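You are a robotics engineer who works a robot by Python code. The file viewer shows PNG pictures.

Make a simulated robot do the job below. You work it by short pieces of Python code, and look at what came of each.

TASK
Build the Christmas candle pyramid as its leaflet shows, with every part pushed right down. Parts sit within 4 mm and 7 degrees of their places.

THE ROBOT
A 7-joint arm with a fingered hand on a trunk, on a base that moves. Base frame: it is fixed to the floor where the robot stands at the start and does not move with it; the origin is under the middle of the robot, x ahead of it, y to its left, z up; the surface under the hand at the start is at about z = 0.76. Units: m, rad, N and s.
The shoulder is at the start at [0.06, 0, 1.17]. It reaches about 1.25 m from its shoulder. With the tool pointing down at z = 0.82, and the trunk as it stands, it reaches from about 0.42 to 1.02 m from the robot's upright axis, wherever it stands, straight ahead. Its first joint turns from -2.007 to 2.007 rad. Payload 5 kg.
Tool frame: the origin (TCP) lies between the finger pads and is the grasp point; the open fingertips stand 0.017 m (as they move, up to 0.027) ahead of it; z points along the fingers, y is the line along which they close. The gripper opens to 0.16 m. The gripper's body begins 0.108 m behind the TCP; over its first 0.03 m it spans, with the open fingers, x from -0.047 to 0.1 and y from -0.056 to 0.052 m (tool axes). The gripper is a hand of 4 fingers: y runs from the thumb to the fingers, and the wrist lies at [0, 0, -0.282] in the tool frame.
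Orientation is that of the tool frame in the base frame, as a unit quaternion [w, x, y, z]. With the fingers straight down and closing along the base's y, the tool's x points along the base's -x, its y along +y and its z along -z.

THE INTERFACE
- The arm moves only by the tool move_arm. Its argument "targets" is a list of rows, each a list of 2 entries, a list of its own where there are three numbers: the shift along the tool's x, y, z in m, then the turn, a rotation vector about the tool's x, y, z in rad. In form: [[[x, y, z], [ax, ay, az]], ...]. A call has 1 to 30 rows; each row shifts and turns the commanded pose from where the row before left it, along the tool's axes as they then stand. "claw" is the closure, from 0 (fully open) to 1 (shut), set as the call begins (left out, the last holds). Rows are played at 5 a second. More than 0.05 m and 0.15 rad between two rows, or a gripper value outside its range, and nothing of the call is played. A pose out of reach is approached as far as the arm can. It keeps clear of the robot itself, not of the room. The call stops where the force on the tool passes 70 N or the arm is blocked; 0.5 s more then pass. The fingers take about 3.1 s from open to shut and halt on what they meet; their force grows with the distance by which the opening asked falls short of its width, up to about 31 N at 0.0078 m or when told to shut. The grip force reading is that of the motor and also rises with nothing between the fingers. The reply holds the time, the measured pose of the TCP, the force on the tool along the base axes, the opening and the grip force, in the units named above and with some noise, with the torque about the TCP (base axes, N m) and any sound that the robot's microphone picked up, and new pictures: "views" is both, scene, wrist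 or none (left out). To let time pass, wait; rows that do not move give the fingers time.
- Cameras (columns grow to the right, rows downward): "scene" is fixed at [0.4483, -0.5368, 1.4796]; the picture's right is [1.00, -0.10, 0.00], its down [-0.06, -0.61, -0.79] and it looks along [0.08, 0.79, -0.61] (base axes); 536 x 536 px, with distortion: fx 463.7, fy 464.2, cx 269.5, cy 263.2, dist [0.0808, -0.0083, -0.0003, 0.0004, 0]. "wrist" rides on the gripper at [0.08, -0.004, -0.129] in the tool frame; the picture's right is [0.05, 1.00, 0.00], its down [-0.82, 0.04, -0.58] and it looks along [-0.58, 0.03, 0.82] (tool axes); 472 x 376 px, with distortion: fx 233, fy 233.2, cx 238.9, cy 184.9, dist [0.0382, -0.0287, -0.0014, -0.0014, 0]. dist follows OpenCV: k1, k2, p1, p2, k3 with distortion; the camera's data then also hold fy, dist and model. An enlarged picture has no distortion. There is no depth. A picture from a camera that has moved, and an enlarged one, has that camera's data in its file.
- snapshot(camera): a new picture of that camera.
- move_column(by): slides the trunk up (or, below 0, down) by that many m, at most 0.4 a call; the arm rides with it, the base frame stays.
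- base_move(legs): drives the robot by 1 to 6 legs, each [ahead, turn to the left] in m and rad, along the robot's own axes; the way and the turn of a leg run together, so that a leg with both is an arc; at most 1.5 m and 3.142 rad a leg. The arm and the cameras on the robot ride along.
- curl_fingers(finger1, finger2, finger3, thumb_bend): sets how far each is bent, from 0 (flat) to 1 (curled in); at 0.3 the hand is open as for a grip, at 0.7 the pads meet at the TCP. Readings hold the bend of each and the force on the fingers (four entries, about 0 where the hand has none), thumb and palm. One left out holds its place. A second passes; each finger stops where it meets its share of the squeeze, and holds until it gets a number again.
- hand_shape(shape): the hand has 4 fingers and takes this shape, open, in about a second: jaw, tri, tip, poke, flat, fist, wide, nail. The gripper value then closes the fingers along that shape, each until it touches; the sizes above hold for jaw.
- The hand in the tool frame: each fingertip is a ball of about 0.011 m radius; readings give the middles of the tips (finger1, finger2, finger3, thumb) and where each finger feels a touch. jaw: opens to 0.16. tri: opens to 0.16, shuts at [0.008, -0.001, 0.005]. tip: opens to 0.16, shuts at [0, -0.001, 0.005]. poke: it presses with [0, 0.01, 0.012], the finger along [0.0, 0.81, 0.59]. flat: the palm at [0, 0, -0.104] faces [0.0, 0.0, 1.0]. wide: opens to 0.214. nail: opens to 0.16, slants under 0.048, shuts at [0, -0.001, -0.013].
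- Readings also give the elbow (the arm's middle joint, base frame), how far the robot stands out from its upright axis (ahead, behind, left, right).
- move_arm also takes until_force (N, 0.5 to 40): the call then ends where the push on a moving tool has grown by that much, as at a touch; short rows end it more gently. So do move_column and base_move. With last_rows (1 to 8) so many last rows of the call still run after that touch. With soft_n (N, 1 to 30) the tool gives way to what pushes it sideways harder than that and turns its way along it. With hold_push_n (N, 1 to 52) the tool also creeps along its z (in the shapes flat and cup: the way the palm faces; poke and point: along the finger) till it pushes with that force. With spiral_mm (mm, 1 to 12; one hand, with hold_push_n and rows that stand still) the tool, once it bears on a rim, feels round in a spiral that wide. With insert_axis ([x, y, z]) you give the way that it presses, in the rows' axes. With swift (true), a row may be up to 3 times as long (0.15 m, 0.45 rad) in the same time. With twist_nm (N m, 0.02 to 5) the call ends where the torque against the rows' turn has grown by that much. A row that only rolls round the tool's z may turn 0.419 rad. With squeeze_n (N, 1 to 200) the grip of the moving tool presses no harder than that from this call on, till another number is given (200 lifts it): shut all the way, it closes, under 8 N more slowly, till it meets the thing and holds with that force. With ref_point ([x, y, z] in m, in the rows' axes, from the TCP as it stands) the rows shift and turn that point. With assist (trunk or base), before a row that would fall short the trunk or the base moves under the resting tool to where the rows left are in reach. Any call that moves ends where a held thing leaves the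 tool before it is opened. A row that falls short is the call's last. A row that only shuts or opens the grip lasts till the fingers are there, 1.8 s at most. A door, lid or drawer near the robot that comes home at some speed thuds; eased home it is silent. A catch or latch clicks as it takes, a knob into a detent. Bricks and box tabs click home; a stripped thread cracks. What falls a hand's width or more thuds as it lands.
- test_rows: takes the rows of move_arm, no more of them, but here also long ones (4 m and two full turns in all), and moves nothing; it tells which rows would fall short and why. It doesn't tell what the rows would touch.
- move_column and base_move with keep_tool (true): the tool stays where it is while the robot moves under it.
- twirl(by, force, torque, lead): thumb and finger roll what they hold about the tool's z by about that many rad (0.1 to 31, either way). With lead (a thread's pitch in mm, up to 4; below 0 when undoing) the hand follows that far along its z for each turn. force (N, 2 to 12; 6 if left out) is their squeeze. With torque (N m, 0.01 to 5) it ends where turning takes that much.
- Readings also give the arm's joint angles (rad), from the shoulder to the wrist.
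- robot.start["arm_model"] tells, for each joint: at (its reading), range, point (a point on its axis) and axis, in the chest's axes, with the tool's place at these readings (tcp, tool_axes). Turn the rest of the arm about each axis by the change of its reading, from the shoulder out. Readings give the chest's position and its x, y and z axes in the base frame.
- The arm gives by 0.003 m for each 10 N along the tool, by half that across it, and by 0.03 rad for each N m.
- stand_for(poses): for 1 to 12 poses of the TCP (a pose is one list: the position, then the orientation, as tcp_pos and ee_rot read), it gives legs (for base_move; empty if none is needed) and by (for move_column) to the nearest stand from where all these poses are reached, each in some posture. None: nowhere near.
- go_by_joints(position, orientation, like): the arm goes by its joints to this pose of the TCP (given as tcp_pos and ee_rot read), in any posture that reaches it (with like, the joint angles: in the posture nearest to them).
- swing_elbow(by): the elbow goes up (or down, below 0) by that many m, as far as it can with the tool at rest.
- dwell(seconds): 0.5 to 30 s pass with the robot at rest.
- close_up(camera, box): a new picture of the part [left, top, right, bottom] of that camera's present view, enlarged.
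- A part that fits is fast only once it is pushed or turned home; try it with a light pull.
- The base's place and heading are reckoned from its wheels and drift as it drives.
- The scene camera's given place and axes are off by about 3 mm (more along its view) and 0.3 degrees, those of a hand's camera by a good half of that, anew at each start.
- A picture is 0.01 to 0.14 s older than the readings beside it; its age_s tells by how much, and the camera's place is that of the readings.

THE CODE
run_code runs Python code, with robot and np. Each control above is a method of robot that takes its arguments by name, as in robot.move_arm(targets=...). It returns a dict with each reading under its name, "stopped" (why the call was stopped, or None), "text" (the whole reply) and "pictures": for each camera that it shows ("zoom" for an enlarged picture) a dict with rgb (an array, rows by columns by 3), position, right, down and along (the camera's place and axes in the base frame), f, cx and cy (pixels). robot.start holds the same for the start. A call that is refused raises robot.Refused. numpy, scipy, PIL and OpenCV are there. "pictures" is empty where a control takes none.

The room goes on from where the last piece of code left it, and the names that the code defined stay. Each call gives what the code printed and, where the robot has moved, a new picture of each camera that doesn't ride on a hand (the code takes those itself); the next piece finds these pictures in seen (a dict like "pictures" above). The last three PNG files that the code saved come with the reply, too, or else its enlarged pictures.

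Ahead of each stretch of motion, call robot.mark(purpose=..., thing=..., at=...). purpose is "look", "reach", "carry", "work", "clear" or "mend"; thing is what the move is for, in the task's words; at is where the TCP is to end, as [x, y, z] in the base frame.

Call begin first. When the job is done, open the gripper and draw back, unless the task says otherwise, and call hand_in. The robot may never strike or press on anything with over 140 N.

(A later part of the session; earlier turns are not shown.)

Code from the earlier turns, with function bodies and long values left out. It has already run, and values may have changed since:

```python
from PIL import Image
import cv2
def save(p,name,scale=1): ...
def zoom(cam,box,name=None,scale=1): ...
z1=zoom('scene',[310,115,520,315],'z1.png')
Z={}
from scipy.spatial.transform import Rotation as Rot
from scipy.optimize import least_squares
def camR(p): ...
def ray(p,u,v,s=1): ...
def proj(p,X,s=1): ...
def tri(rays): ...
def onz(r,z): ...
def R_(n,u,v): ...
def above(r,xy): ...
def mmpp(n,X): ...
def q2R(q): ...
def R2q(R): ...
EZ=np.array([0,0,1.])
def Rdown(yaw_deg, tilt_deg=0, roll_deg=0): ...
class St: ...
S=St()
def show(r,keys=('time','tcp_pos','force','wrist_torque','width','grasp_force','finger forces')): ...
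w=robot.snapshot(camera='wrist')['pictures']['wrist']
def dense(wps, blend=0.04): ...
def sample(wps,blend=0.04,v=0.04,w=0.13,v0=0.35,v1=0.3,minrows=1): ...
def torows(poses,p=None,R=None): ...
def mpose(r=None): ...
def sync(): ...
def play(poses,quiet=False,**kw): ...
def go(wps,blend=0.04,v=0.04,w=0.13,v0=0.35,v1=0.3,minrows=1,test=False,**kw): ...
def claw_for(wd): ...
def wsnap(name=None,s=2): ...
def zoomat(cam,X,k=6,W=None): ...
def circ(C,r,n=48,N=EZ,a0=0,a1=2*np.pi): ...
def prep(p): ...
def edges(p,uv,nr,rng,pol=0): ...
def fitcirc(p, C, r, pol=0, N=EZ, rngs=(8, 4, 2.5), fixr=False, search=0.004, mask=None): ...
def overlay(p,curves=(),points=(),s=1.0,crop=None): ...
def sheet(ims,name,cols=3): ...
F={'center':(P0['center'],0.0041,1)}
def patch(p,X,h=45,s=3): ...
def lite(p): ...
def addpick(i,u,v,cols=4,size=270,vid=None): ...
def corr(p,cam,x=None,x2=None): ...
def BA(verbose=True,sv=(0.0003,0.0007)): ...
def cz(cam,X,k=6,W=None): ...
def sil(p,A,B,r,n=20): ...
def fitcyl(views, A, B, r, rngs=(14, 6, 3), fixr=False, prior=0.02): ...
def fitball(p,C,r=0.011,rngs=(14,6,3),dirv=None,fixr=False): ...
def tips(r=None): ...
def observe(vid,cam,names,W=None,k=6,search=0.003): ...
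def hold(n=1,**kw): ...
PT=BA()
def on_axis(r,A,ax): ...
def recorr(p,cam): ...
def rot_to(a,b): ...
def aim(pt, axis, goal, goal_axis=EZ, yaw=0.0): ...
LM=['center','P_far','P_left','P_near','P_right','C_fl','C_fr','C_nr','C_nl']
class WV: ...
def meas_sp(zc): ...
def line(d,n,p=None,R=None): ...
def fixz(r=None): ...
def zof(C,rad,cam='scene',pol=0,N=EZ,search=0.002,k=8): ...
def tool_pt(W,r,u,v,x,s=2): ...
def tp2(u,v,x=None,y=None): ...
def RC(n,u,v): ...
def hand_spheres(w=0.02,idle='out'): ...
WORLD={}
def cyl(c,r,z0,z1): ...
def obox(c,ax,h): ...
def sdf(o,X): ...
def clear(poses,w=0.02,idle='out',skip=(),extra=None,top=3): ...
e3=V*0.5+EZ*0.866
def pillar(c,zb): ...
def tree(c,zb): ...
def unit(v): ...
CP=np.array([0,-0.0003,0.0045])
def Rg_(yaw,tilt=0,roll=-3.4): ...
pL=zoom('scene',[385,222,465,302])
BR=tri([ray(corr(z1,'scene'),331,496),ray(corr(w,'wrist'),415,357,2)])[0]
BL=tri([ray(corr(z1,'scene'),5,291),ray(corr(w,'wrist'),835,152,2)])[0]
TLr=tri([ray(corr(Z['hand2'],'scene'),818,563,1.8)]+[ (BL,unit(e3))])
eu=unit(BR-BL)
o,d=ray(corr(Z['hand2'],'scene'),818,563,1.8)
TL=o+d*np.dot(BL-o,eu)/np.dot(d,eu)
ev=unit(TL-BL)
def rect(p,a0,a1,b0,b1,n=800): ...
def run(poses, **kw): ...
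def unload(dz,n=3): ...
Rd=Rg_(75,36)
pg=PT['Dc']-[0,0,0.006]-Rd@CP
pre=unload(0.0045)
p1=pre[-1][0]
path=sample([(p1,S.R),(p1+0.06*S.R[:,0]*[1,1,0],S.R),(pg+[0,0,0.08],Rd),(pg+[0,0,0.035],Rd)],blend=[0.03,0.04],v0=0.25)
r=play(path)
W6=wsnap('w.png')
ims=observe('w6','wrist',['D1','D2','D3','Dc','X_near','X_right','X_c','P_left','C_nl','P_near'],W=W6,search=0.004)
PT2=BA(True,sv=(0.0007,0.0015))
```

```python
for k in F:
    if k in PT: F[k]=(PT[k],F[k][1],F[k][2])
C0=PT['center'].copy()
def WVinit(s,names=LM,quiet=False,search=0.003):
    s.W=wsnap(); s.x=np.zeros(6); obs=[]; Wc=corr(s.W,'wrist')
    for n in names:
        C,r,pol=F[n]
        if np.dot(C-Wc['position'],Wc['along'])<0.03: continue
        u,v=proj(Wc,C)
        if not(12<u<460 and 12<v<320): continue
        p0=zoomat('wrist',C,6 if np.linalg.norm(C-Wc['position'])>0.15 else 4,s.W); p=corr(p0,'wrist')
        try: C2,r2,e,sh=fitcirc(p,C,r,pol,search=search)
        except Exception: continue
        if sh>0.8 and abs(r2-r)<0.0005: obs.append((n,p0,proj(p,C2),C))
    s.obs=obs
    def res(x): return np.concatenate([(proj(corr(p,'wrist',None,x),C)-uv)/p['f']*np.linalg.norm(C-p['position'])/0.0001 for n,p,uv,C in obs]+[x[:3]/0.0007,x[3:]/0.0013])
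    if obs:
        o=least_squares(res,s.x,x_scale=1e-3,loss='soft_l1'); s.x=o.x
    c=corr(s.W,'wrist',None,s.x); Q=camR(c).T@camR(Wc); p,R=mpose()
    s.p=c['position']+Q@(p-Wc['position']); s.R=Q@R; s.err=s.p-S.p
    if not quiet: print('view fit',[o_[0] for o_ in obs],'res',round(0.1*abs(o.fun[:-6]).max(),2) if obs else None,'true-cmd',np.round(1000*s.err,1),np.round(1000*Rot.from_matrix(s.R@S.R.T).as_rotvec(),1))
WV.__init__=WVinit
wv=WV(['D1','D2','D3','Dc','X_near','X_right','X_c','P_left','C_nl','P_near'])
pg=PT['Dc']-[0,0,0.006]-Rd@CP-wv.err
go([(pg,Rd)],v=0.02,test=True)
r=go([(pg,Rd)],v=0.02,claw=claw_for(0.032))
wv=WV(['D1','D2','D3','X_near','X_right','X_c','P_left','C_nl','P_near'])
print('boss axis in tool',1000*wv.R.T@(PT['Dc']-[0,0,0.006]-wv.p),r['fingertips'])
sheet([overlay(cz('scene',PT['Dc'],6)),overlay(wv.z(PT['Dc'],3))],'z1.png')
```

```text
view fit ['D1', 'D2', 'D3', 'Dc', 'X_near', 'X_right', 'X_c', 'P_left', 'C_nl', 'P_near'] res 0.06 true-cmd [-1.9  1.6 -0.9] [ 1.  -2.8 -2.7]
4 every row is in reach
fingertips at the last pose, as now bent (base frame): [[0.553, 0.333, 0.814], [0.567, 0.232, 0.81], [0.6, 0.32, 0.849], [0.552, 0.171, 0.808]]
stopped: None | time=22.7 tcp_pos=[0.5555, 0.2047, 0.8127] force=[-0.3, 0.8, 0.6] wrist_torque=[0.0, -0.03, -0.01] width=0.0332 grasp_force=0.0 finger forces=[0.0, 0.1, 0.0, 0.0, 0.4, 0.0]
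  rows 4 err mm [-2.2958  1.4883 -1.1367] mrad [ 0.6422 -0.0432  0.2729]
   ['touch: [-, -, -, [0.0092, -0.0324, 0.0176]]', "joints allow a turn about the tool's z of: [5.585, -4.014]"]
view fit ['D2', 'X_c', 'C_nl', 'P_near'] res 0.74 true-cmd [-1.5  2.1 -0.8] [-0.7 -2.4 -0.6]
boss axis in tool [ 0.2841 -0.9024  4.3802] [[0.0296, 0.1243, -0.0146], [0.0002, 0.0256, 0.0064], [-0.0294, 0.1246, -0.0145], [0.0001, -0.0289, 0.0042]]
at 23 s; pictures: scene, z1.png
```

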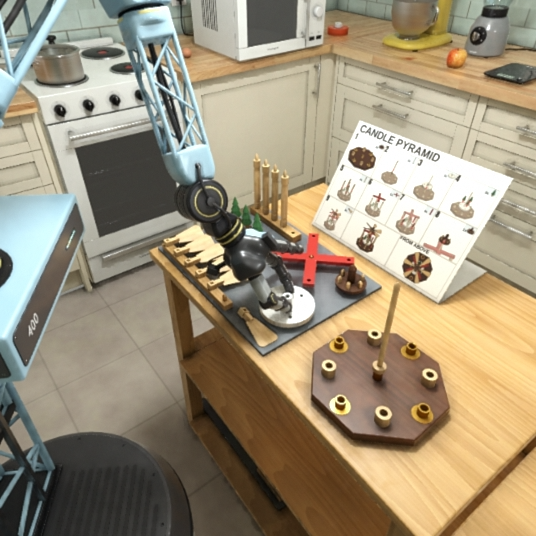

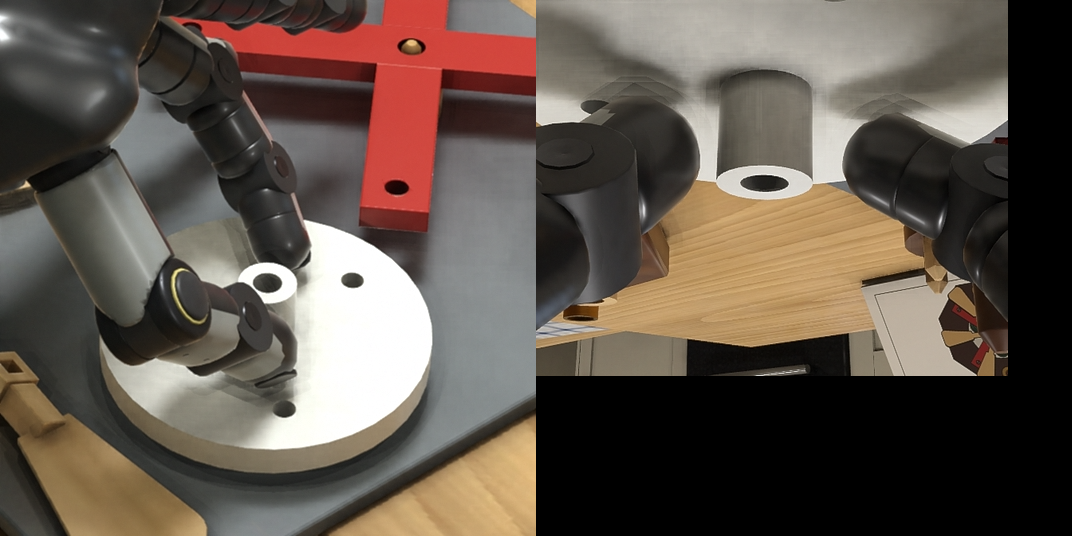

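```python
r=play([(S.p+[0,0,0.0015],S.R),(S.p+[0,0,0.0015],S.R),(S.p+[0,0,0.0015],S.R),(S.p+[0,0,0.0015],S.R),(S.p+[0,0,0.0015],S.R)],claw=claw_for(0.008),squeeze_n=25)
print(r['fingertips'])
wv=WV(['X_near','X_right','X_c','P_left','C_nl','P_near'])
sheet([overlay(cz('scene',PT['Dc'],6)),overlay(wv.z(PT['Dc'],3))],'z1.png')
def circ2(views,C,r,pol=0,N=EZ,search=0.003):
    rays=[];out=[]
    for p in views:
        C2,r2,e,sh=fitcirc(p,C,r,pol,N=N,search=search); rays.append(ray(p,*proj(p,C2))); out.append((round(1000*r2,2),round(sh,2)))
    X,e=tri(rays); return X,[float(x) for x in e],out
for k in ['Dc','D2']: print(k,circ2([cz('scene',PT[k]),wv.z(PT[k],4)],PT[k],F[k][1],1),PT[k])
```

```text
stopped: None | time=24.2 tcp_pos=[0.556, 0.2034, 0.8134] force=[0.0, -1.5, -0.4] wrist_torque=[-0.01, 0.0, 0.01] width=0.018 grasp_force=25.0 finger forces=[0.1, 19.9, 0.0, 0.0, 21.0, 0.0]
  rows 5 err mm [-1.7958  0.1883 -1.9367] mrad [ 1.2617 -0.0678 -1.6138]
   ['mean force: [0.31, -0.42, 0.08]', 'touch: [-, [0.0004, 0.0089, 0.0034], -, [0.0003, -0.0114, 0.0029]]', "joints allow a turn about the tool's z of: [5.585, -4.014]"]
[[0.0301, 0.1067, -0.0014], [0.0002, 0.0162, 0.0054], [-0.0306, 0.1075, -0.0006], [-0.0005, -0.0199, 0.003]]
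view fit ['P_left', 'C_nl', 'P_near'] res 0.03 true-cmd [-0.9  0.5 -1.6] [ 1.3 -0.1 -1.5]
Dc (array([0.5562, 0.2053, 0.8158]), [0.16, 0.16], [(np.float64(5.02), 0.57), (np.float64(5.41), 0.9)]) [0.5584 0.2041 0.8153]
D2 (array([0.5214, 0.2214, 0.792 ]), [1.97, 1.97], [(np.float64(4.39), 0.49), (np.float64(3.84), 0.37)]) [0.5223 0.2234 0.7933]
at 24 s; pictures: scene, z1.png
```

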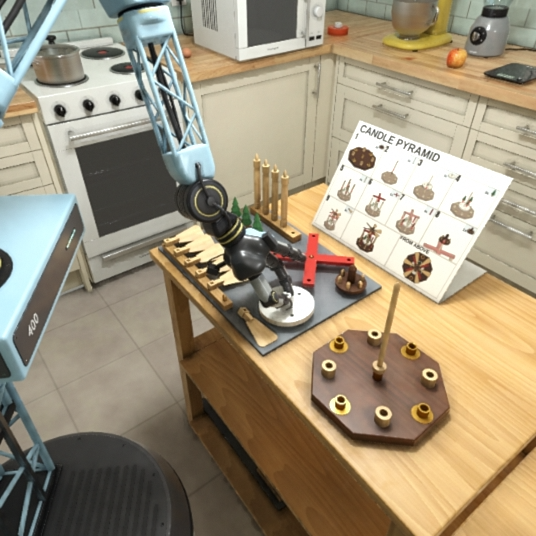

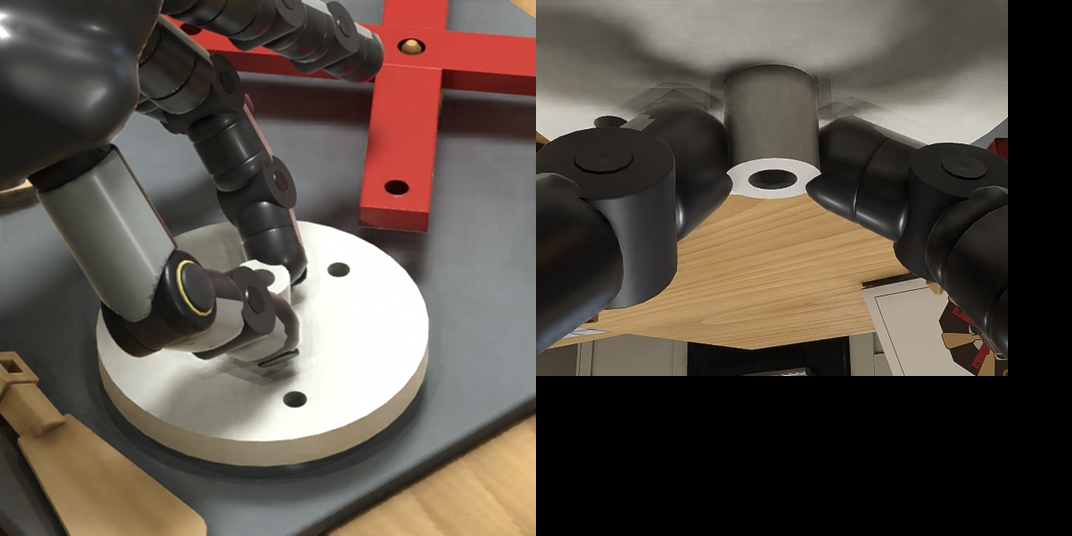

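```python
def fitmodel(views,model,p,R,rngs=(12,6,3),prior=(0.01,0.2),thr=10,free=None):
    # model(cam_pos_local) -> list of (points, tangents, polarity); fits the 6-dof pose
    p=np.array(p,float); R=np.array(R,float); free=np.ones(6) if free is None else np.array(free,float)
    for rng in rngs:
        data=[]
        for pic in views:
            for X,T,pol in model(R.T@(pic['position']-p)):
                if len(X)<2: continue
                uv=proj(pic,p+X@R.T); tg=proj(pic,p+(X+1e-4*T)@R.T)-uv; nr=np.c_[tg[:,1],-tg[:,0]]/np.linalg.norm(tg,axis=1)[:,None]
                t,wt=edges(pic,uv,nr,rng,pol); ok=wt>thr
                if ok.sum()>1: data.append((pic,X[ok],(uv+t[:,None]*nr)[ok],nr[ok]))
        def mk(x): x=x*free; return p+x[:3],Rot.from_rotvec(x[3:]).as_matrix()@R
        def res(x):
            p2,R2=mk(x); return np.concatenate([np.sum((proj(pic,p2+X@R2.T)-E)*nr,1) for pic,X,E,nr in data]+[x[:3]/prior[0],x[3:]/prior[1]])
        s=least_squares(res,np.zeros(6),loss='cauchy',f_scale=max(0.5,rng/6),x_scale=[1e-3]*3+[1e-2]*3); p,R=mk(s.x)
    sd=0.4*np.sqrt(np.diag(np.linalg.pinv(s.jac.T@s.jac)))
    return p,R,dict(med=round(float(np.median(abs(s.fun))),2),inl=int(np.sum(abs(s.fun)<1)),n=len(s.fun),sd=np.round(1000*sd,2).tolist())
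def mcirc(c,r,n=32,pol=0,keep=None):
    a=np.linspace(0,2*np.pi,n,endpoint=False); X=np.array(c)+r*np.c_[np.cos(a),np.sin(a),0*a]; T=np.c_[-np.sin(a),np.cos(a),0*a]
    if keep is not None: k=keep(X); X,T=X[k],T[k]
    return X,T,pol
def near(c,cam,r=None): return lambda X:((X-np.array(c))[:,:2]@unit((cam-np.array(c))[:2]))>0.001
def mline(a,b,n=10,pol=0,m=0.08):
    a=np.array(a,float);b=np.array(b,float); t=np.linspace(m,1-m,n)[:,None]; return a+(b-a)*t,np.tile(unit(b-a),(n,1)),pol
def mcone(cam,z0,r0,z1,r1,n=10,c=(0,0)):
    # silhouette lines of a cone or cylinder about the local z
    k=(r1-r0)/(z1-z0); d=cam[:2]-np.array(c); D=np.linalg.norm(d); cs=(r0+k*(cam[2]-z0))/D
    if abs(cs)>0.98: return []
    a0=np.arctan2(d[1],d[0]); o=[]
    for a in (a0+np.arccos(cs),a0-np.arccos(cs)):
        e=np.array([np.cos(a),np.sin(a)]); o.append(mline([*(c+r0*e),z0],[*(c+r1*e),z1],n))
    return o
def drawmodel(pic,model,p,R,s=1):
    return overlay(pic,[p+X@R.T for X,T,_ in model(R.T@(pic['position']-p)) if len(X)>1],s=s)
def m_disc(cam):  # origin: middle of the top face
    o=[mcirc([0.041*np.cos(a),0.041*np.sin(a),0],0.0042,20) for a in np.radians([0,120,240])]
    o+=[mcirc([0,0,0.022],0.0052,20),mcirc([0,0,0],0.0601,80),mcirc([0,0,-0.012],0.0601,80,keep=near([0,0,0],cam))]+mcone(cam,0.002,0.0106,0.02,0.0106,6)
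    return o
def Rz(d): return Rot.from_rotvec([0,0,np.radians(d)]).as_matrix()
def desc(p,R): return f"p={np.round(p,4)} axis={np.round(R[:,2],4)} yaw={np.degrees(np.arctan2(R[1,0],R[0,0])):.1f}"
vs=[cz('scene',PT['Dc'],6),wv.z(PT['Dc']-[0,0,0.02],2.2)]
dp,dR,q=fitmodel(vs,m_disc,[0.557,0.205,0.7938],Rz(43),rngs=(20,12,6,3)); print(desc(dp,dR),q)
# spindle tip
ps=cz('scene',[C0[0],C0[1],0.92],4.5); A,B,rr,e,sh=fitcyl([(ps,0,1)],[C0[0],C0[1],0.83],[C0[0],C0[1],0.995],0.005,prior=0.002); print(A,B,rr,sh)
sheet([drawmodel(v,m_disc,dp,dR) for v in vs]+[overlay(ps,sil(ps,A,B,rr),[[C0[0],C0[1],1.010]])],'z1.png')
```

```text
p=[0.5572 0.2049 0.7938] axis=[-0.0496  0.0205  0.9986] yaw=39.4 {'med': 0.34, 'inl': 283, 'n': 318, 'sd': [0.02, 0.03, 0.03, 0.66, 0.78, 0.85]}
[0.7009 0.0008 0.83  ] [0.701  0.0006 0.995 ] 0.004934711948652192 0.9534883720930233
at 24 s; pictures: z1.png
```

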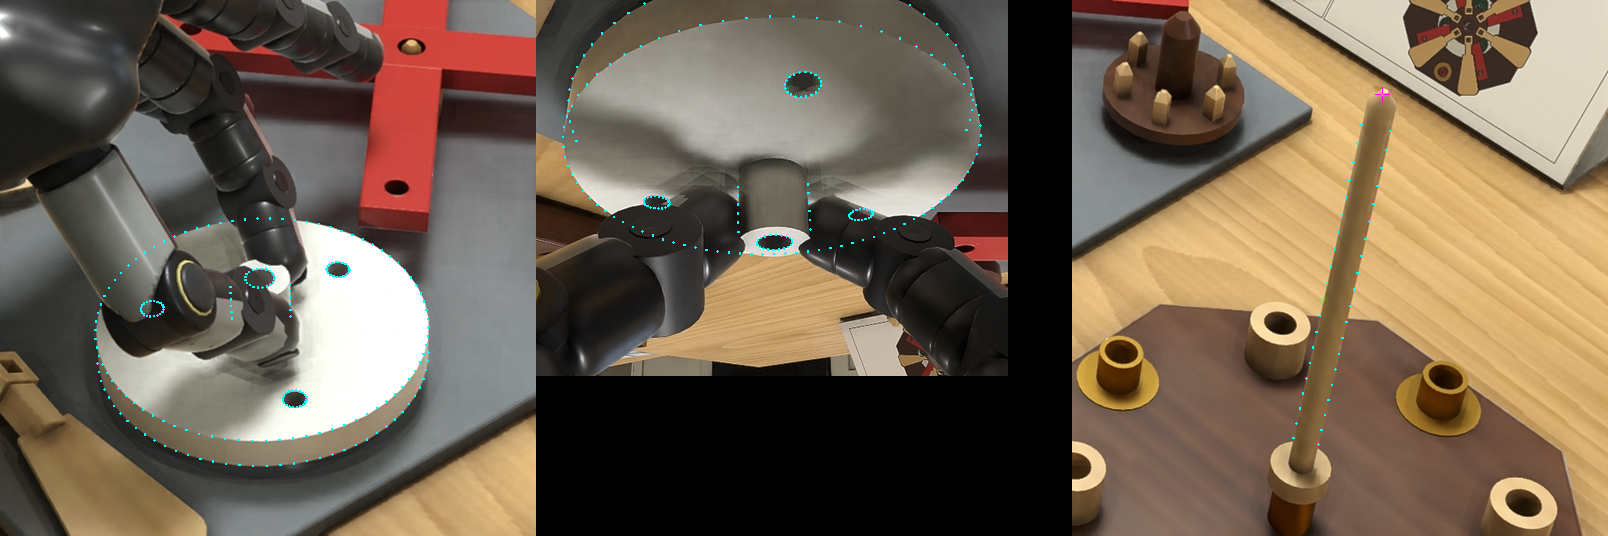

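```python
def aimpose(op,oR,gp,gR,tp=None,err=None):
    # commanded pose that takes the held body from (op,oR) to (gp,gR)
    tp=wv.p if tp is None else tp; Q=gR@oR.T
    p2=np.array(gp)+Q@(tp-op); e=(tp-S.p) if err is None else np.array(err)
    return p2-e,Q@S.R
EB=np.array([-0.0011,0.0004,0.0])
p2,R2=aimpose(dp,dR,[C0[0],C0[1],1.036],Rz(33.7),err=EB)
p0=S.p.copy()
robot.mark(purpose='carry',thing='turntable disc',at=(p2-[0,0,0.209]).tolist())
path=sample([(p0,S.R),(p0+[0,0,0.03],S.R),(np.array([0.58,0.17,1.0]),R2),(p2+[-0.04,0.06,0.025],R2),(p2+[0,0,0.02],R2),(p2,R2)],blend=[0.012,0.06,0.04,0.015],v=0.035,v0=0.12)
ex=np.array([[*(S.R.T@(dp+dR@np.array([rad*np.cos(a),rad*np.sin(a),-0.006])-wv.p)),0.007,8] for rad in (0.015,0.035,0.055) for a in np.linspace(0,6.28,16)])
print(len(path),clear(path,0.02,'both',skip=['disc'],extra=ex)); print(robot.test_rows(targets=torows(path))['text'])
r=play(path)
wv=WV()
vs=[cz('scene',[C0[0],C0[1],1.036],4.5),wv.z([C0[0],C0[1],1.036],2.2)]
dp,dR,q=fitmodel(vs,m_disc,[C0[0],C0[1],1.036],Rz(33.7),rngs=(30,20,12,6,3)); print(desc(dp,dR),q)
sheet([drawmodel(v,m_disc,dp,dR) for v in vs]+[overlay(wv.W)],'z1.png')
```

```text
15 [(0.2, 'loose', 'held', 0), (12.7, 'cross', 'held', 0), (14.7, 'spindle', 'held', 14)]
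every row is in reach
fingertips at the last pose, as now bent (base frame): [[0.712, 0.109, 1.046], [0.709, 0.013, 1.052], [0.759, 0.09, 1.078], [0.696, -0.021, 1.051]]
stopped: None | time=27.7 tcp_pos=[0.7015, -0.0019, 1.0559] force=[0.0, -0.1, -1.4] wrist_torque=[-0.03, 0.0, 0.0] width=0.018 grasp_force=25.3 finger forces=[0.0, 20.6, 0.0, 0.0, 20.9, 0.0]
  rows 15 err mm [-1.1154 -0.5512  0.0721] mrad [-2.402  -2.8914 -3.5214]
   ['touch: [-, [0.0014, 0.0097, 0.0031], -, [0.0013, -0.0109, 0.0028]]', "joints allow a turn about the tool's z of: [5.411, -2.967]"]
view fit ['C_nr'] res 0.01 true-cmd [0.2 0.2 0.8] [-2.2 -4.4 -2.8]
p=[ 0.7004 -0.0004  1.0346] axis=[ 0.0096 -0.0037  0.9999] yaw=33.5 {'med': 0.52, 'inl': 229, 'n': 296, 'sd': [0.03, 0.03, 0.03, 0.77, 0.7, 0.95]}
at 28 s; pictures: scene, z1.png
```

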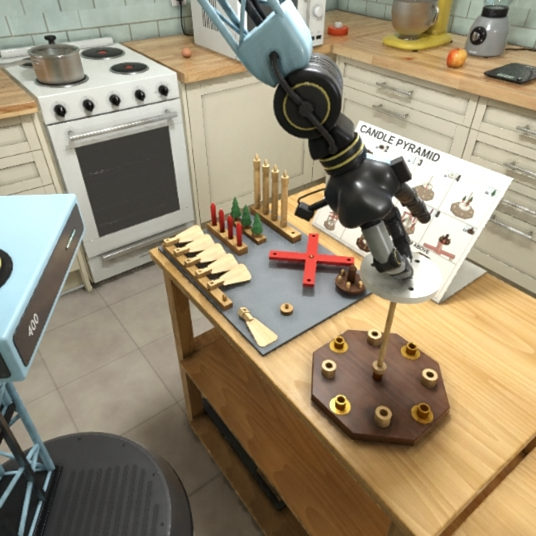

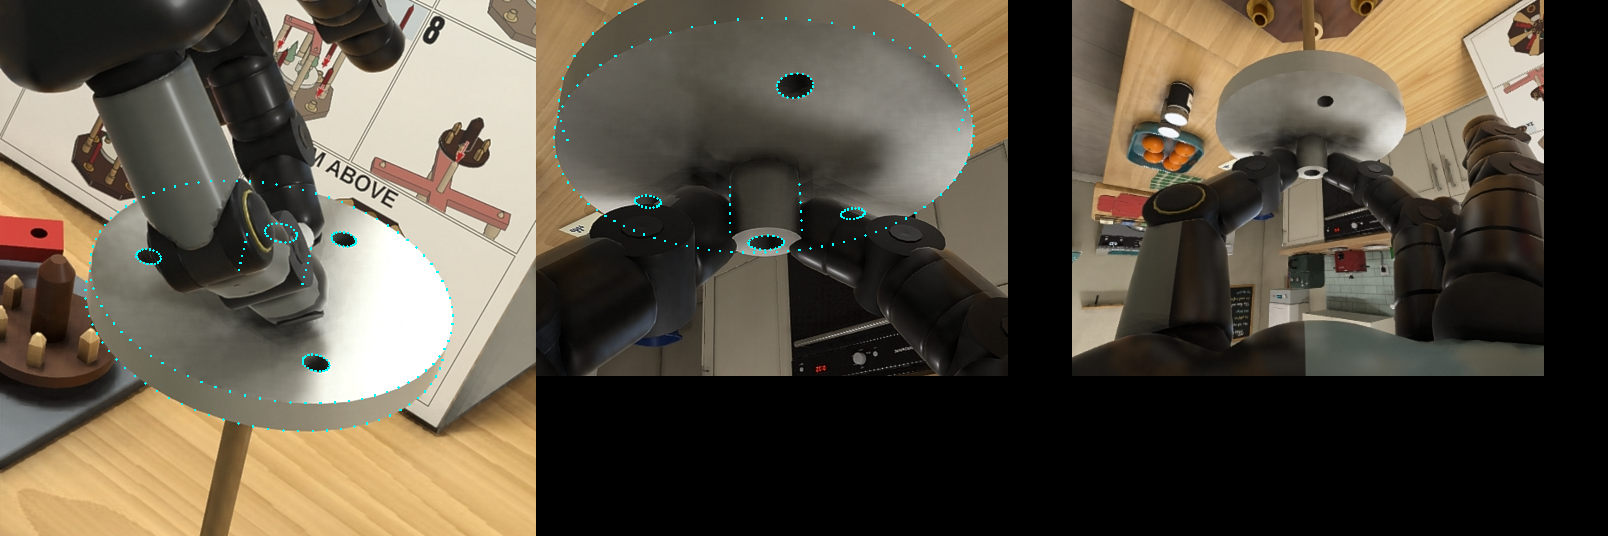

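```python
def guarded(poses,f,**kw):
    # rows with a force stop; keeps my copy of the commanded pose right
    start=(S.p.copy(),S.R.copy()); r=play(poses,until_force=f,**kw)
    if r['stopped']:
        import re
        k=int(re.search(r'row (\d+)',r['stopped']).group(1))-1; a=start if k==0 else poses[k-1]; b=poses[k]
        d=b[0]-a[0]; t=np.dot(mpose(r)[0]-S.e-a[0],d)/max(np.dot(d,d),1e-12)
        S.p=a[0]+d*min(t,1); S.R=b[1].copy(); print('  cmd now',S.p,'t',round(t,2))
    return r
S.e=np.zeros(3)
p2,R2=aimpose(dp,dR,[0.7010,0.0006,1.028],Rz(33.7))
r=guarded([(p2,R2)]+line([0,0,-0.05],7,p2,R2),4)
wv=WV()
vs=[cz('scene',[C0[0],C0[1],0.978],4.5),wv.z([C0[0],C0[1],0.978],2.2)]
dp,dR,q=fitmodel(vs,m_disc,[C0[0],C0[1],0.978],Rz(33.7),rngs=(30,20,12,6,3)); print(desc(dp,dR),q)
sheet([drawmodel(v,m_disc,dp,dR) for v in vs]+[overlay(wv.W)],'z1.png')
```

```text
stopped: None | time=30.4 tcp_pos=[0.7017, -0.0002, 0.9985] force=[0.1, -0.2, -0.9] wrist_torque=[0.04, 0.02, -0.03] width=0.018 grasp_force=24.8 finger forces=[0.0, 21.1, 0.0, 0.0, 21.7, 0.0]
  rows 8 err mm [-1.3074  0.0831 -0.7716] mrad [ 1.8805 -1.7552 -6.977 ]
   ['touch: [-, [0.0012, 0.0101, 0.0043], -, [0.0017, -0.0106, 0.0033]]', "joints allow a turn about the tool's z of: [5.585, -3.491]"]
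view fit ['C_fr', 'C_nr'] res 0.03 true-cmd [-0.9 -0.3 -0.4] [ 0.8 -2.1 -6.4]
p=[0.7015 0.0006 0.9783] axis=[0.0062 0.007  1.    ] yaw=32.8 {'med': 0.38, 'inl': 247, 'n': 296, 'sd': [0.03, 0.02, 0.03, 0.65, 0.65, 0.79]}
at 30 s; pictures: scene, z1.png
```

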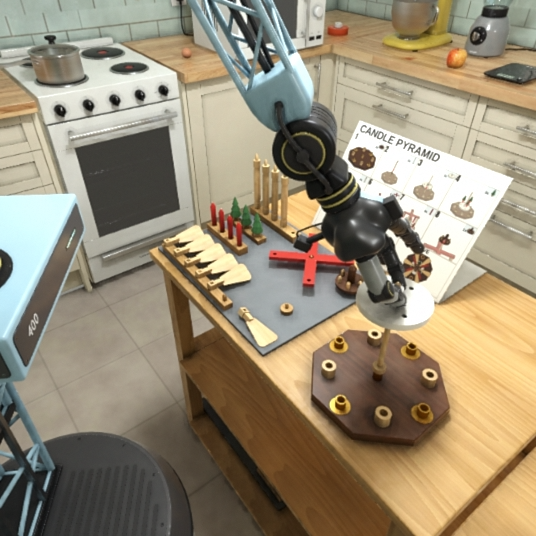

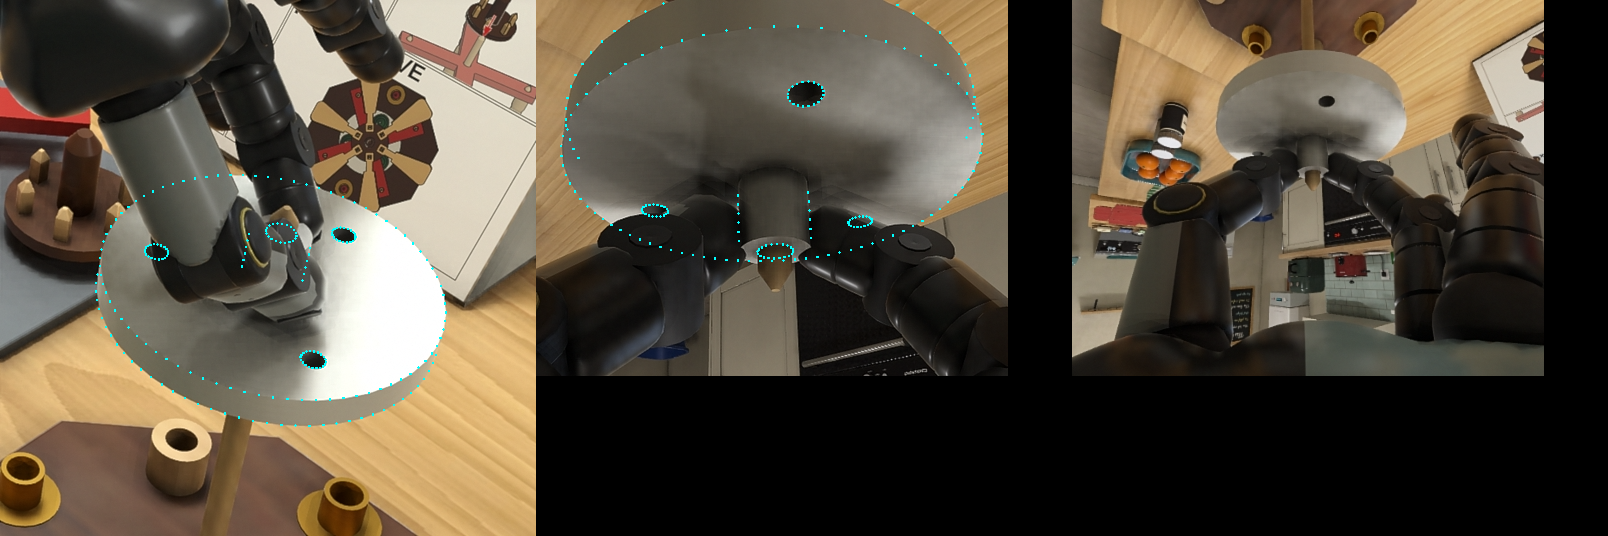

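```python
print(robot.test_rows(targets=torows(line([-0.0005,0,-0.156],12)))['text'])
r=go([(S.p+[-0.0004,0,-0.135],S.R)],v=0.018,v1=0.4)
if not r['stopped'] and abs(r['force'][2])<4:
    r=guarded(line([0,0,-0.022],7),10)
wv=WV()
vs=[cz('scene',[C0[0],C0[1],0.828],5),wv.z([C0[0],C0[1],0.828],2.2)]
dp,dR,q=fitmodel(vs,m_disc,[C0[0],C0[1],0.828],Rz(33.7),rngs=(30,20,12,6,3)); print(desc(dp,dR),q)
sheet([drawmodel(v,m_disc,dp,dR) for v in vs]+[overlay(wv.W)],'z1.png')
```

```text
every row is in reach
fingertips at the last pose, as now bent (base frame): [[0.711, 0.097, 0.827], [0.71, 0.015, 0.84], [0.758, 0.079, 0.861], [0.697, -0.018, 0.839]]
stopped: None | time=32.6 tcp_pos=[0.7005, -0.0015, 0.8649] force=[-0.8, -0.5, -0.4] wrist_torque=[0.03, 0.0, 0.02] width=0.018 grasp_force=25.0 finger forces=[0.0, 21.2, 0.0, 0.1, 21.9, 0.0]
  rows 9 err mm [-2.1074 -1.2169  0.6284] mrad [ 0.1831 -1.0554 -0.9914]
   ['touch: [-, [0.001, 0.0096, 0.0041], -, [0.0018, -0.0106, 0.0032]]', "joints allow a turn about the tool's z of: [6.109, -3.665]"]
stopped: stopped in row 7: the force on the tool changed by as much as was asked; the commanded pose now lies on the row's line, as far along as the tool got | time=34.7 tcp_pos=[0.7026, -0.0008, 0.8473] force=[-0.1, 0.2, 2.1] wrist_torque=[-0.02, -0.01, 0.01] width=0.018 grasp_force=25.2 finger forces=[0.0, 21.8, 0.1, 0.0, 24.3, 0.0]
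  rows 7 err mm [-0.0074 -0.5169  5.0284] mrad [ 0.1831 -1.0554 -0.9914]
   ['touch: [-, [0.0006, 0.0098, 0.004], -, [0.0021, -0.0102, 0.0033]]', "joints allow a turn about the tool's z of: [6.109, -3.665]", "stopped in row 7: the force on the tool changed by as much as was asked; the commanded pose now lies on the row's line, as far along as the tool got"]
  cmd now [ 0.7026 -0.0003  0.8473] t -0.6
view fit ['P_far', 'P_near', 'C_nl'] res 0.02 true-cmd [ 0.4 -0.4  0.2] [-0.2 -1.  -0.4]
p=[0.7014 0.0016 0.8281] axis=[0.0119 0.0097 0.9999] yaw=33.3 {'med': 0.33, 'inl': 252, 'n': 286, 'sd': [0.02, 0.02, 0.03, 0.69, 0.76, 0.75]}
at 35 s; pictures: scene, z1.png
```

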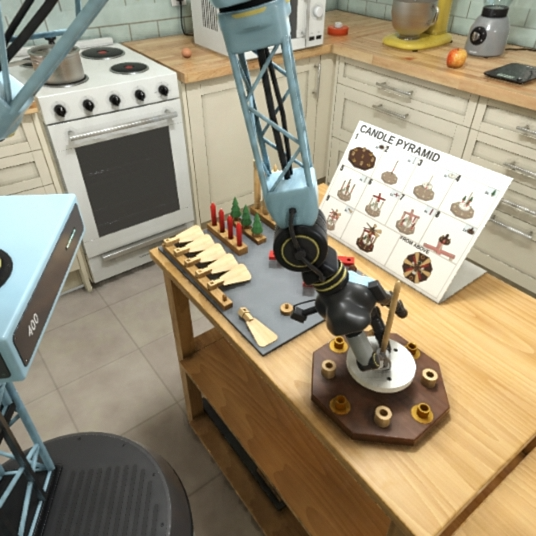

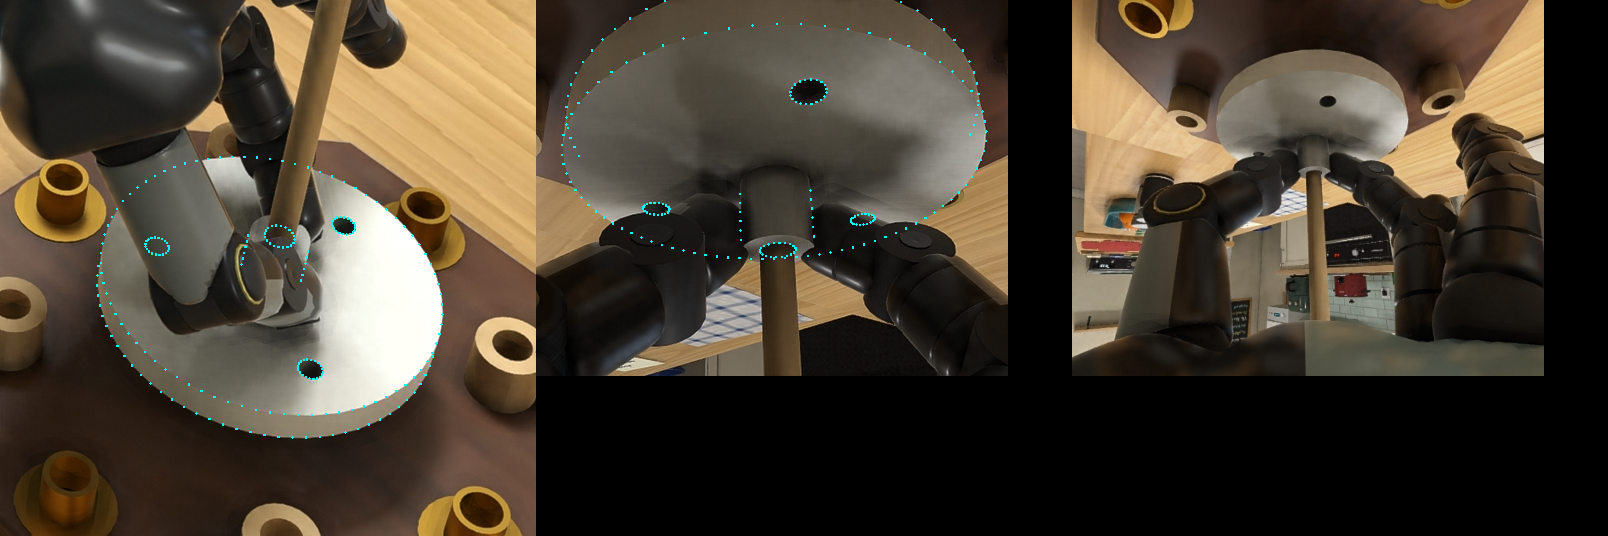

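```python
def basecheck(update=False,names=LM[1:]):
    a=[];b=[]
    for k in names:
        C,r_,pol=F[k]; C2,r2,e,sh=fitcirc(cz('scene',C),C,r_,pol,search=0.003)
        if sh>0.85 and abs(r2-r_)<0.0004: a.append(C[:2]); b.append(C2[:2])
    a=np.array(a);b=np.array(b)
    if len(a)<2: print('base: too few'); return
    s=least_squares(lambda x:((a-C0[:2])@Rz(x[2])[:2,:2].T+C0[:2]+x[:2]/1000-b).ravel()*1000,np.zeros(3),loss='soft_l1',f_scale=0.2)
    print('base shift mm, deg',np.round(s.x,2),len(a),'res',round(abs(s.fun).max(),2))
    if update:
        c=C0.copy()
        for k in LM:
            PT[k]=Rz(s.x[2])@(PT[k]-c)+c+[s.x[0]/1000,s.x[1]/1000,0]; F[k]=(PT[k],F[k][1],F[k][2])
        C0[:]=PT['center']
basecheck()
TR=[onz(RC('trees',*t),0.8554) for t in [(661,289),(541,204),(427,123)]]
PL=[onz(RC('rack',*t),0.9554) for t in [(558,203),(459,146),(363,91),(271,38)]]
print(TR,PL,PT['tr1'],PT['pl1'],PT['pl2'])
PROF=[(0.0009,0.0725),(0.0085,0.0500),(0.0065,0.0500),(0.0125,0.0345),(0.009,0.0345),(0.016,0.0175),(0.009,0.0115),(0.009,0.0)]
def m_tree(cam):
    o=mcone(cam,0.052,0.0078,0.070,0.0017)+mcone(cam,0.036,0.0119,0.044,0.0088,6)+mcone(cam,0.019,0.0154,0.027,0.0121,6)
    o+=[mcirc([0,0,0.05],0.0085,24,keep=near([0,0,0],cam)),mcirc([0,0,0.0345],0.0125,28,keep=near([0,0,0],cam))]
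    return o
pt=corr(Z['trees'],'scene'); t0=TR[0]*[1,1,0]+[0,0,0.783]
im=overlay(pt,[t0+X for X,_,_ in m_tree(pt['position']-t0)]+[circ(t0,0.009),circ(t0+[0,0,0.0175],0.016)],s=4); im.crop((1250,580,1700,1300)).save('z1.png')
WORLD['disc']=[cyl(C0,0.06,0.816,0.828),cyl(C0,0.0106,0.816,0.85)]
ZG=0.033
for i in range(3):
    print('tree',i)
    for tilt in (22,32):
        row=[]
        for yaw in range(60,290,15):
            R=Rg_(yaw,tilt); pg=TR[i]*[1,1,0]+[0,0,0.783+ZG]-R@CP
            c=clear([(pg,R)],0.04,'out',skip=[f'tree{j}' for j in range(i+1)],top=1)[0]; c2=clear([(pg,R)],0.024,'both',skip=[f'tree{j}' for j in range(i+1)],top=1)[0]; c=min(c,c2); row.append(f'{yaw}:{c[0]:.0f}{c[1][:2]}')
        print(tilt,' '.join(row))
```

```text
base shift mm, deg [ 0.01  0.13 -0.01] 7 res 0.13
[array([0.5137, 0.4863, 0.8554]), array([0.4873, 0.5288, 0.8554]), array([0.4608, 0.5714, 0.8554])] [array([0.5879, 0.5147, 0.9554]), array([0.567 , 0.5483, 0.9554]), array([0.5458, 0.5822, 0.9554]), array([0.5246, 0.6163, 0.9554])] [0.5139 0.4855 0.8554] [0.5879 0.5141 0.9554] [0.5668 0.5481 0.9554]
tree 0
22 60:-19pi 75:-17pi 90:-14pi 105:-16tr 120:-13tr 135:-16tr 150:-12ca 165:-10ca 180:-16ca 195:-6ca 210:-12pi 225:-12pi 240:-11pi 255:-20pi 270:-20pi 285:-23pi
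32 60:-16ca 75:-18pi 90:-14tr 105:-18tr 120:-14ca 135:-18ca 150:-13ca 165:-10ca 180:-14ca 195:-13ca 210:-6pi 225:-18pi 240:-16pi 255:-22pi 270:-19pi 285:-23pi
tree 1
22 60:-12ca 75:-17pi 90:-7pi 105:-15tr 120:-13tr 135:-16ca 150:-8ca 165:-3ca 180:-17ca 195:-5bl 210:-13pi 225:-18ca 240:-16pi 255:-19pi 270:-18pi 285:-15pi
32 60:-12pi 75:-17ca 90:-12tr 105:-18tr 120:-10tr 135:-13ca 150:-8ca 165:-10ca 180:-14ca 195:-9ca 210:-14ca 225:-15ca 240:-15pi 255:-18pi 270:-19pi 285:-18pi
tree 2
22 60:-4ca 75:-12ca 90:-4ca 105:8ca 120:18ra 135:18ra 150:8ca 165:1ca 180:-9ca 195:-7ca 210:-8pi 225:-13pi 240:-19pi 255:-19pi 270:-20pi 285:-19pi
32 60:-12ca 75:-15ca 90:-13ca 105:0ca 120:10ca 135:14ca 150:5ca 165:-8ca 180:-14ca 195:-7bl 210:-12pi 225:-15ca 240:-22pi 255:-20pi 270:-20pi 285:-19pi
at 35 s; pictures: z1.png
```

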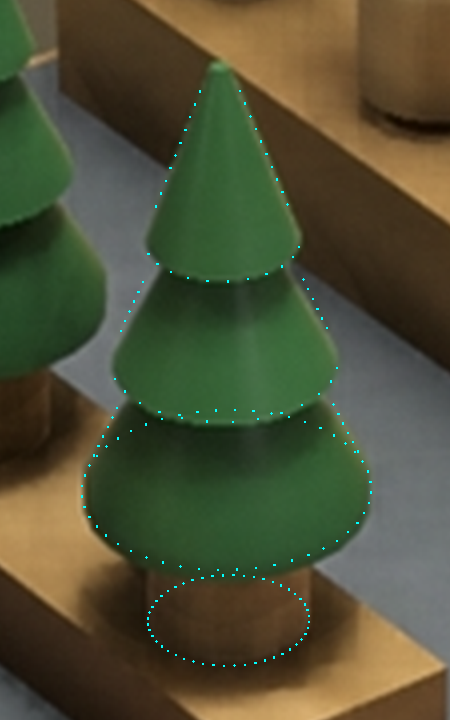

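```python
def tree(c,zb): return [cyl(c,0.016,zb+0.012,zb+0.024),cyl(c,0.0125,zb+0.024,zb+0.04),cyl(c,0.009,zb+0.04,zb+0.055),cyl(c,0.006,zb+0.055,zb+0.064),cyl(c,0.003,zb+0.064,zb+0.073),cyl(c,0.009,zb,zb+0.012)]
CA=[onz(RC('trees',*t),0.8557) for t in [(464,399),(368,326),(276,255),(188,189)]]
for i in range(3): WORLD[f'tree{i}']=tree(TR[i],0.783)
for i in range(4): WORLD[f'pillar{i}']=pillar(PL[i],0.7928); WORLD[f'candle{i}']=[cyl(CA[i],0.007,0.78,0.85),cyl(CA[i],0.003,0.85,0.862)]
ZG=0.048
def cl2(pose,wo,wc,skip):
    return min(clear([pose],wo,'out',skip=skip,top=1)[0],clear([pose],wc,'both',skip=skip,top=1)[0])
for i,gone in [(0,[]),(2,[]),(1,[0]),(1,[2]),(0,[1,2]),(2,[0,1])]:
    out=[]
    for tilt in (-20,-10,0,12,18,25,35):
        best=[]
        for yaw in range(0,360,6):
            R=Rg_(yaw,tilt); pg=TR[i]*[1,1,0]+[0,0,0.783+ZG]-R@CP
            c=cl2((pg,R),0.028,0.016,[f'tree{j}' for j in gone+[i]]); best.append((c[0],yaw,c[1],c[2]))
        best.sort(reverse=True); out.append((tilt,best[:3]))
    print('tree',i,'gone',gone)
    for o in out: print('  ',o)
print('place: clearance by tilt and by angle between tool +x and the outward radial')
for tilt in (-20,-10,0,8,12,18,25):
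    row=[]
    for dy in range(-180,180,30):
        R=Rg_(33.7-90+dy,tilt); pp=C0*[1,1,0]+Rz(33.7)@[0.041,0,0.828+ZG]-R@CP
        row.append(f"{dy}:{cl2((pp,R),0.028,0.016,[])[0]:.0f}")
    print(tilt,' '.join(row))
```

```text
tree 0 gone []
   (-20, [(8.4, 336, 'tree1', 'thumbtip'), (7.7, 252, 'candle0', 'f2'), (7.3, 258, 'tree1', 'thumb')])
   (-10, [(11.0, 258, 'tree1', 'thumb'), (9.4, 342, 'pillar0', 'idle'), (8.9, 252, 'candle0', 'idle')])
   (0, [(7.1, 252, 'pillar0', 'palm'), (5.1, 258, 'pillar1', 'palm'), (3.1, 264, 'pillar1', 'palm')])
   (12, [(-0.7, 192, 'candle2', 'idle'), (-2.3, 228, 'pillar1', 'thumb'), (-2.9, 198, 'pillar0', 'thumb')])
   (18, [(1.0, 198, 'pillar0', 'thumb'), (0.4, 192, 'candle2', 'idle'), (-2.8, 168, 'candle3', 'idle')])
   (25, [(2.9, 198, 'candle0', 'f2'), (2.1, 192, 'candle2', 'idle'), (0.7, 168, 'candle2', 'idle')])
   (35, [(1.1, 204, 'candle0', 'f2'), (-0.9, 198, 'candle0', 'f2'), (-1.3, 210, 'pillar0', 'thumb')])
tree 2 gone []
   (-20, [(3.7, 228, 'candle2', 'idle'), (3.3, 222, 'candle3', 'f2'), (-0.4, 234, 'candle1', 'idle')])
   (-10, [(4.2, 228, 'pillar3', 'thumb'), (-1.3, 186, 'pillar2', 'thumb'), (-1.8, 222, 'pillar3', 'thumb')])
   (0, [(7.7, 162, 'pillar3', 'palm'), (7.2, 90, 'tree1', 'thumb'), (7.0, 156, 'pillar2', 'palm')])
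   (12, [(11.8, 168, 'tree1', 'thumb'), (9.9, 84, 'tree1', 'thumbtip'), (9.2, 174, 'candle3', 'idle')])
   (18, [(9.6, 168, 'tree1', 'thumb'), (8.6, 174, 'candle3', 'idle'), (7.7, 90, 'tree1', 'thumbtip')])
   (25, [(6.4, 168, 'tree1', 'thumb'), (5.7, 96, 'tree1', 'thumbtip'), (5.6, 90, 'candle2', 'thumb')])
   (35, [(4.1, 102, 'tree1', 'thumbtip'), (2.9, 108, 'tree1', 'thumbtip'), (2.7, 192, 'candle3', 'f2')])
tree 1 gone [0]
   (-20, [(6.1, 258, 'candle1', 'idle'), (3.6, 228, 'candle0', 'idle'), (3.1, 318, 'tree2', 'thumbtip')])
   (-10, [(6.4, 258, 'candle1', 'idle'), (3.4, 252, 'candle0', 'idle'), (1.2, 318, 'tree2', 'thumb')])
   (0, [(6.5, 168, 'pillar1', 'palm'), (5.5, 174, 'pillar2', 'palm'), (0.8, 102, 'tree2', 'f2')])
   (12, [(7.2, 168, 'candle2', 'idle'), (3.4, 174, 'candle3', 'idle'), (1.6, 162, 'candle3', 'idle')])
   (18, [(7.0, 168, 'candle2', 'idle'), (1.3, 174, 'candle3', 'idle'), (1.3, 162, 'candle3', 'idle')])
   (25, [(5.3, 168, 'candle2', 'f2'), (0.7, 162, 'candle3', 'idle'), (-0.0, 198, 'pillar1', 'thumb')])
   (35, [(0.5, 198, 'candle1', 'f2'), (-0.3, 192, 'candle3', 'idle'), (-0.8, 168, 'candle2', 'f2')])
tree 1 gone [2]
   (-20, [(6.1, 258, 'candle1', 'idle'), (3.6, 228, 'candle0', 'idle'), (0.4, 252, 'candle0', 'idle')])
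   (-10, [(6.4, 258, 'candle1', 'idle'), (3.4, 252, 'candle0', 'idle'), (0.2, 264, 'candle0', 'idle')])
   (0, [(6.5, 168, 'pillar1', 'palm'), (5.5, 174, 'pillar2', 'palm'), (0.3, 102, 'tree0', 'thumb')])
   (12, [(7.2, 168, 'candle2', 'idle'), (3.7, 102, 'tree0', 'thumbtip'), (3.4, 174, 'candle3', 'idle')])
   (18, [(7.0, 168, 'candle2', 'idle'), (4.1, 102, 'tree0', 'thumbtip'), (1.9, 108, 'tree0', 'thumbtip')])
   (25, [(5.3, 168, 'candle2', 'f2'), (4.1, 102, 'tree0', 'thumbtip'), (3.4, 96, 'pillar3', 'idle')])
   (35, [(5.6, 96, 'tree0', 'thumbtip'), (4.0, 102, 'tree0', 'thumbtip'), (2.8, 108, 'tree0', 'thumbtip')])
tree 0 gone [1, 2]
   (-20, [(24.9, 282, 'candle0', 'idle'), (23.0, 288, 'cross', 'idle'), (19.9, 276, 'candle0', 'idle')])
   (-10, [(16.7, 336, 'candle1', 'thumb'), (15.1, 330, 'pillar1', 'cam'), (11.3, 258, 'candle0', 'idle')])
   (0, [(14.4, 120, 'pillar0', 'palm'), (11.9, 114, 'pillar3', 'idle'), (11.8, 126, 'candle3', 'idle')])
   (12, [(18.2, 114, 'pillar3', 'idle'), (16.4, 120, 'candle3', 'idle'), (5.2, 108, 'pillar3', 'idle')])
   (18, [(19.4, 114, 'candle2', 'idle'), (12.0, 120, 'candle2', 'idle'), (8.4, 108, 'pillar3', 'idle')])
   (25, [(12.4, 108, 'pillar3', 'idle'), (11.3, 114, 'candle2', 'idle'), (4.5, 120, 'candle2', 'idle')])
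   (35, [(5.9, 102, 'pillar3', 'idle'), (5.7, 108, 'candle2', 'idle'), (1.1, 204, 'candle0', 'f2')])
tree 2 gone [0, 1]
   (-20, [(15.7, 312, 'pillar0', 'idle'), (11.9, 306, 'candle1', 'idle'), (4.0, 318, 'pillar0', 'idle')])
   (-10, [(9.5, 312, 'pillar3', 'cam'), (5.1, 306, 'pillar3', 'cam'), (4.2, 228, 'pillar3', 'thumb')])
   (0, [(20.4, 108, 'pillar2', 'palm'), (19.3, 114, 'pillar3', 'palm'), (18.0, 102, 'pillar3', 'palm')])
   (12, [(33.5, 138, 'racks', 'thumbtip'), (33.5, 132, 'racks', 'thumbtip'), (33.5, 126, 'racks', 'thumbtip')])
   (18, [(33.6, 132, 'racks', 'thumbtip'), (33.6, 126, 'racks', 'thumbtip'), (33.4, 120, 'candle1', 'thumb')])
   (25, [(32.4, 132, 'candle3', 'idle'), (32.4, 126, 'candle1', 'thumb'), (27.3, 138, 'candle3', 'idle')])
   (35, [(26.1, 132, 'candle3', 'idle'), (22.9, 126, 'candle1', 'thumb'), (21.7, 138, 'candle3', 'idle')])
place: clearance by tilt and by angle between tool +x and the outward radial
-20 -180:-0 -150:14 -120:8 -90:-12 -60:-14 -30:-10 0:-12 30:-10 60:-10 90:-11 120:5 150:-2
-10 -180:-0 -150:4 -120:-12 -90:-14 -60:-18 -30:-12 0:-12 30:-11 60:-13 90:-14 120:-9 150:-2
0 -180:-10 -150:-12 -120:-17 -90:-17 -60:-16 -30:-13 0:-11 30:-12 60:-11 90:-19 120:-11 150:-11
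8 -180:-9 -150:-12 -120:-16 -90:-14 -60:-16 -30:-1 0:-2 30:-1 60:-11 90:-15 120:-11 150:-11
12 -180:-12 -150:-9 -120:-18 -90:-13 -60:-7 -30:8 0:6 30:7 60:-6 90:-14 120:-13 150:-9
18 -180:-11 -150:-12 -120:-18 -90:-15 -60:6 -30:20 0:20 30:18 60:5 90:-12 120:-12 150:-11
25 -180:-10 -150:-12 -120:-18 -90:-8 -60:8 -30:20 0:28 30:18 60:5 90:-10 120:-11 150:-11
at 35 s; pictures: none, as the robot has not moved
```

```python
ZG=0.047
ER=np.array([0.0003,0.0003,0.0])
def plan(wps,start=None,**kw):
    return sample([(S.p,S.R) if start is None else start]+list(wps),**kw)
def reach_ok(poses):
    t=robot.test_rows(targets=torows(poses[:30]))['text'].split('\nfingertips')[0]; return t
Rt=Rg_(168,16); pg=TR[2]*[1,1,0]+[0,0,0.783+ZG]-Rt@CP-ER
pre=unload(0.0025); p1=pre[-1][0]; xh=unit(S.R[:,0]*[1,1,0])
path=plan([(p1+0.045*xh+[0,0,0.04],S.R),(np.array([0.50,0.30,0.98]),Rg_(125,22)),(pg+[-0.015,-0.03,0.13],Rt),(pg+[0,0,0.05],Rt)],start=pre[-1],blend=[0.03,0.1,0.05],v0=0.25,v=0.045)
print(len(path),clear(path[2:],0.028,'out',top=4),clear(path[:3],0.028,'both',top=2)); print(reach_ok(pre+path))
print(clear(line([0,0,-0.05],10,pg+[0,0,0.05],Rt),0.028,'out',skip=['tree2'],top=5))
print(clear(line([0,0,0.1],20,pg,Rt),0.016,'both',skip=['tree2'],top=5))
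```

```text
19 [(19.3, 'tree2', 'thumbtip', 16), (21.5, 'pillar2', 'thumb', 16), (23.1, 'pillar1', 'thumb', 16), (28.9, 'tree1', 'thumbtip', 16)] [(5.6, 'disc', 'thumbtip', 0), (8.8, 'spindle', 'f2tip', 0)]
every row is in reach
[(9.8, 'tree1', 'thumb', 9), (14.4, 'candle3', 'f2', 9), (21.5, 'pillar2', 'thumb', 0), (23.1, 'pillar1', 'thumb', 0), (32.7, 'racks', 'thumbtip', 9)]
[(11.2, 'tree1', 'thumb', 0), (12.8, 'candle3', 'idle', 0), (23.4, 'pillar2', 'thumb', 0), (25.1, 'blade4', 'idle', 0), (27.1, 'pillar1', 'thumb', 0)]
at 35 s; pictures: scene
```

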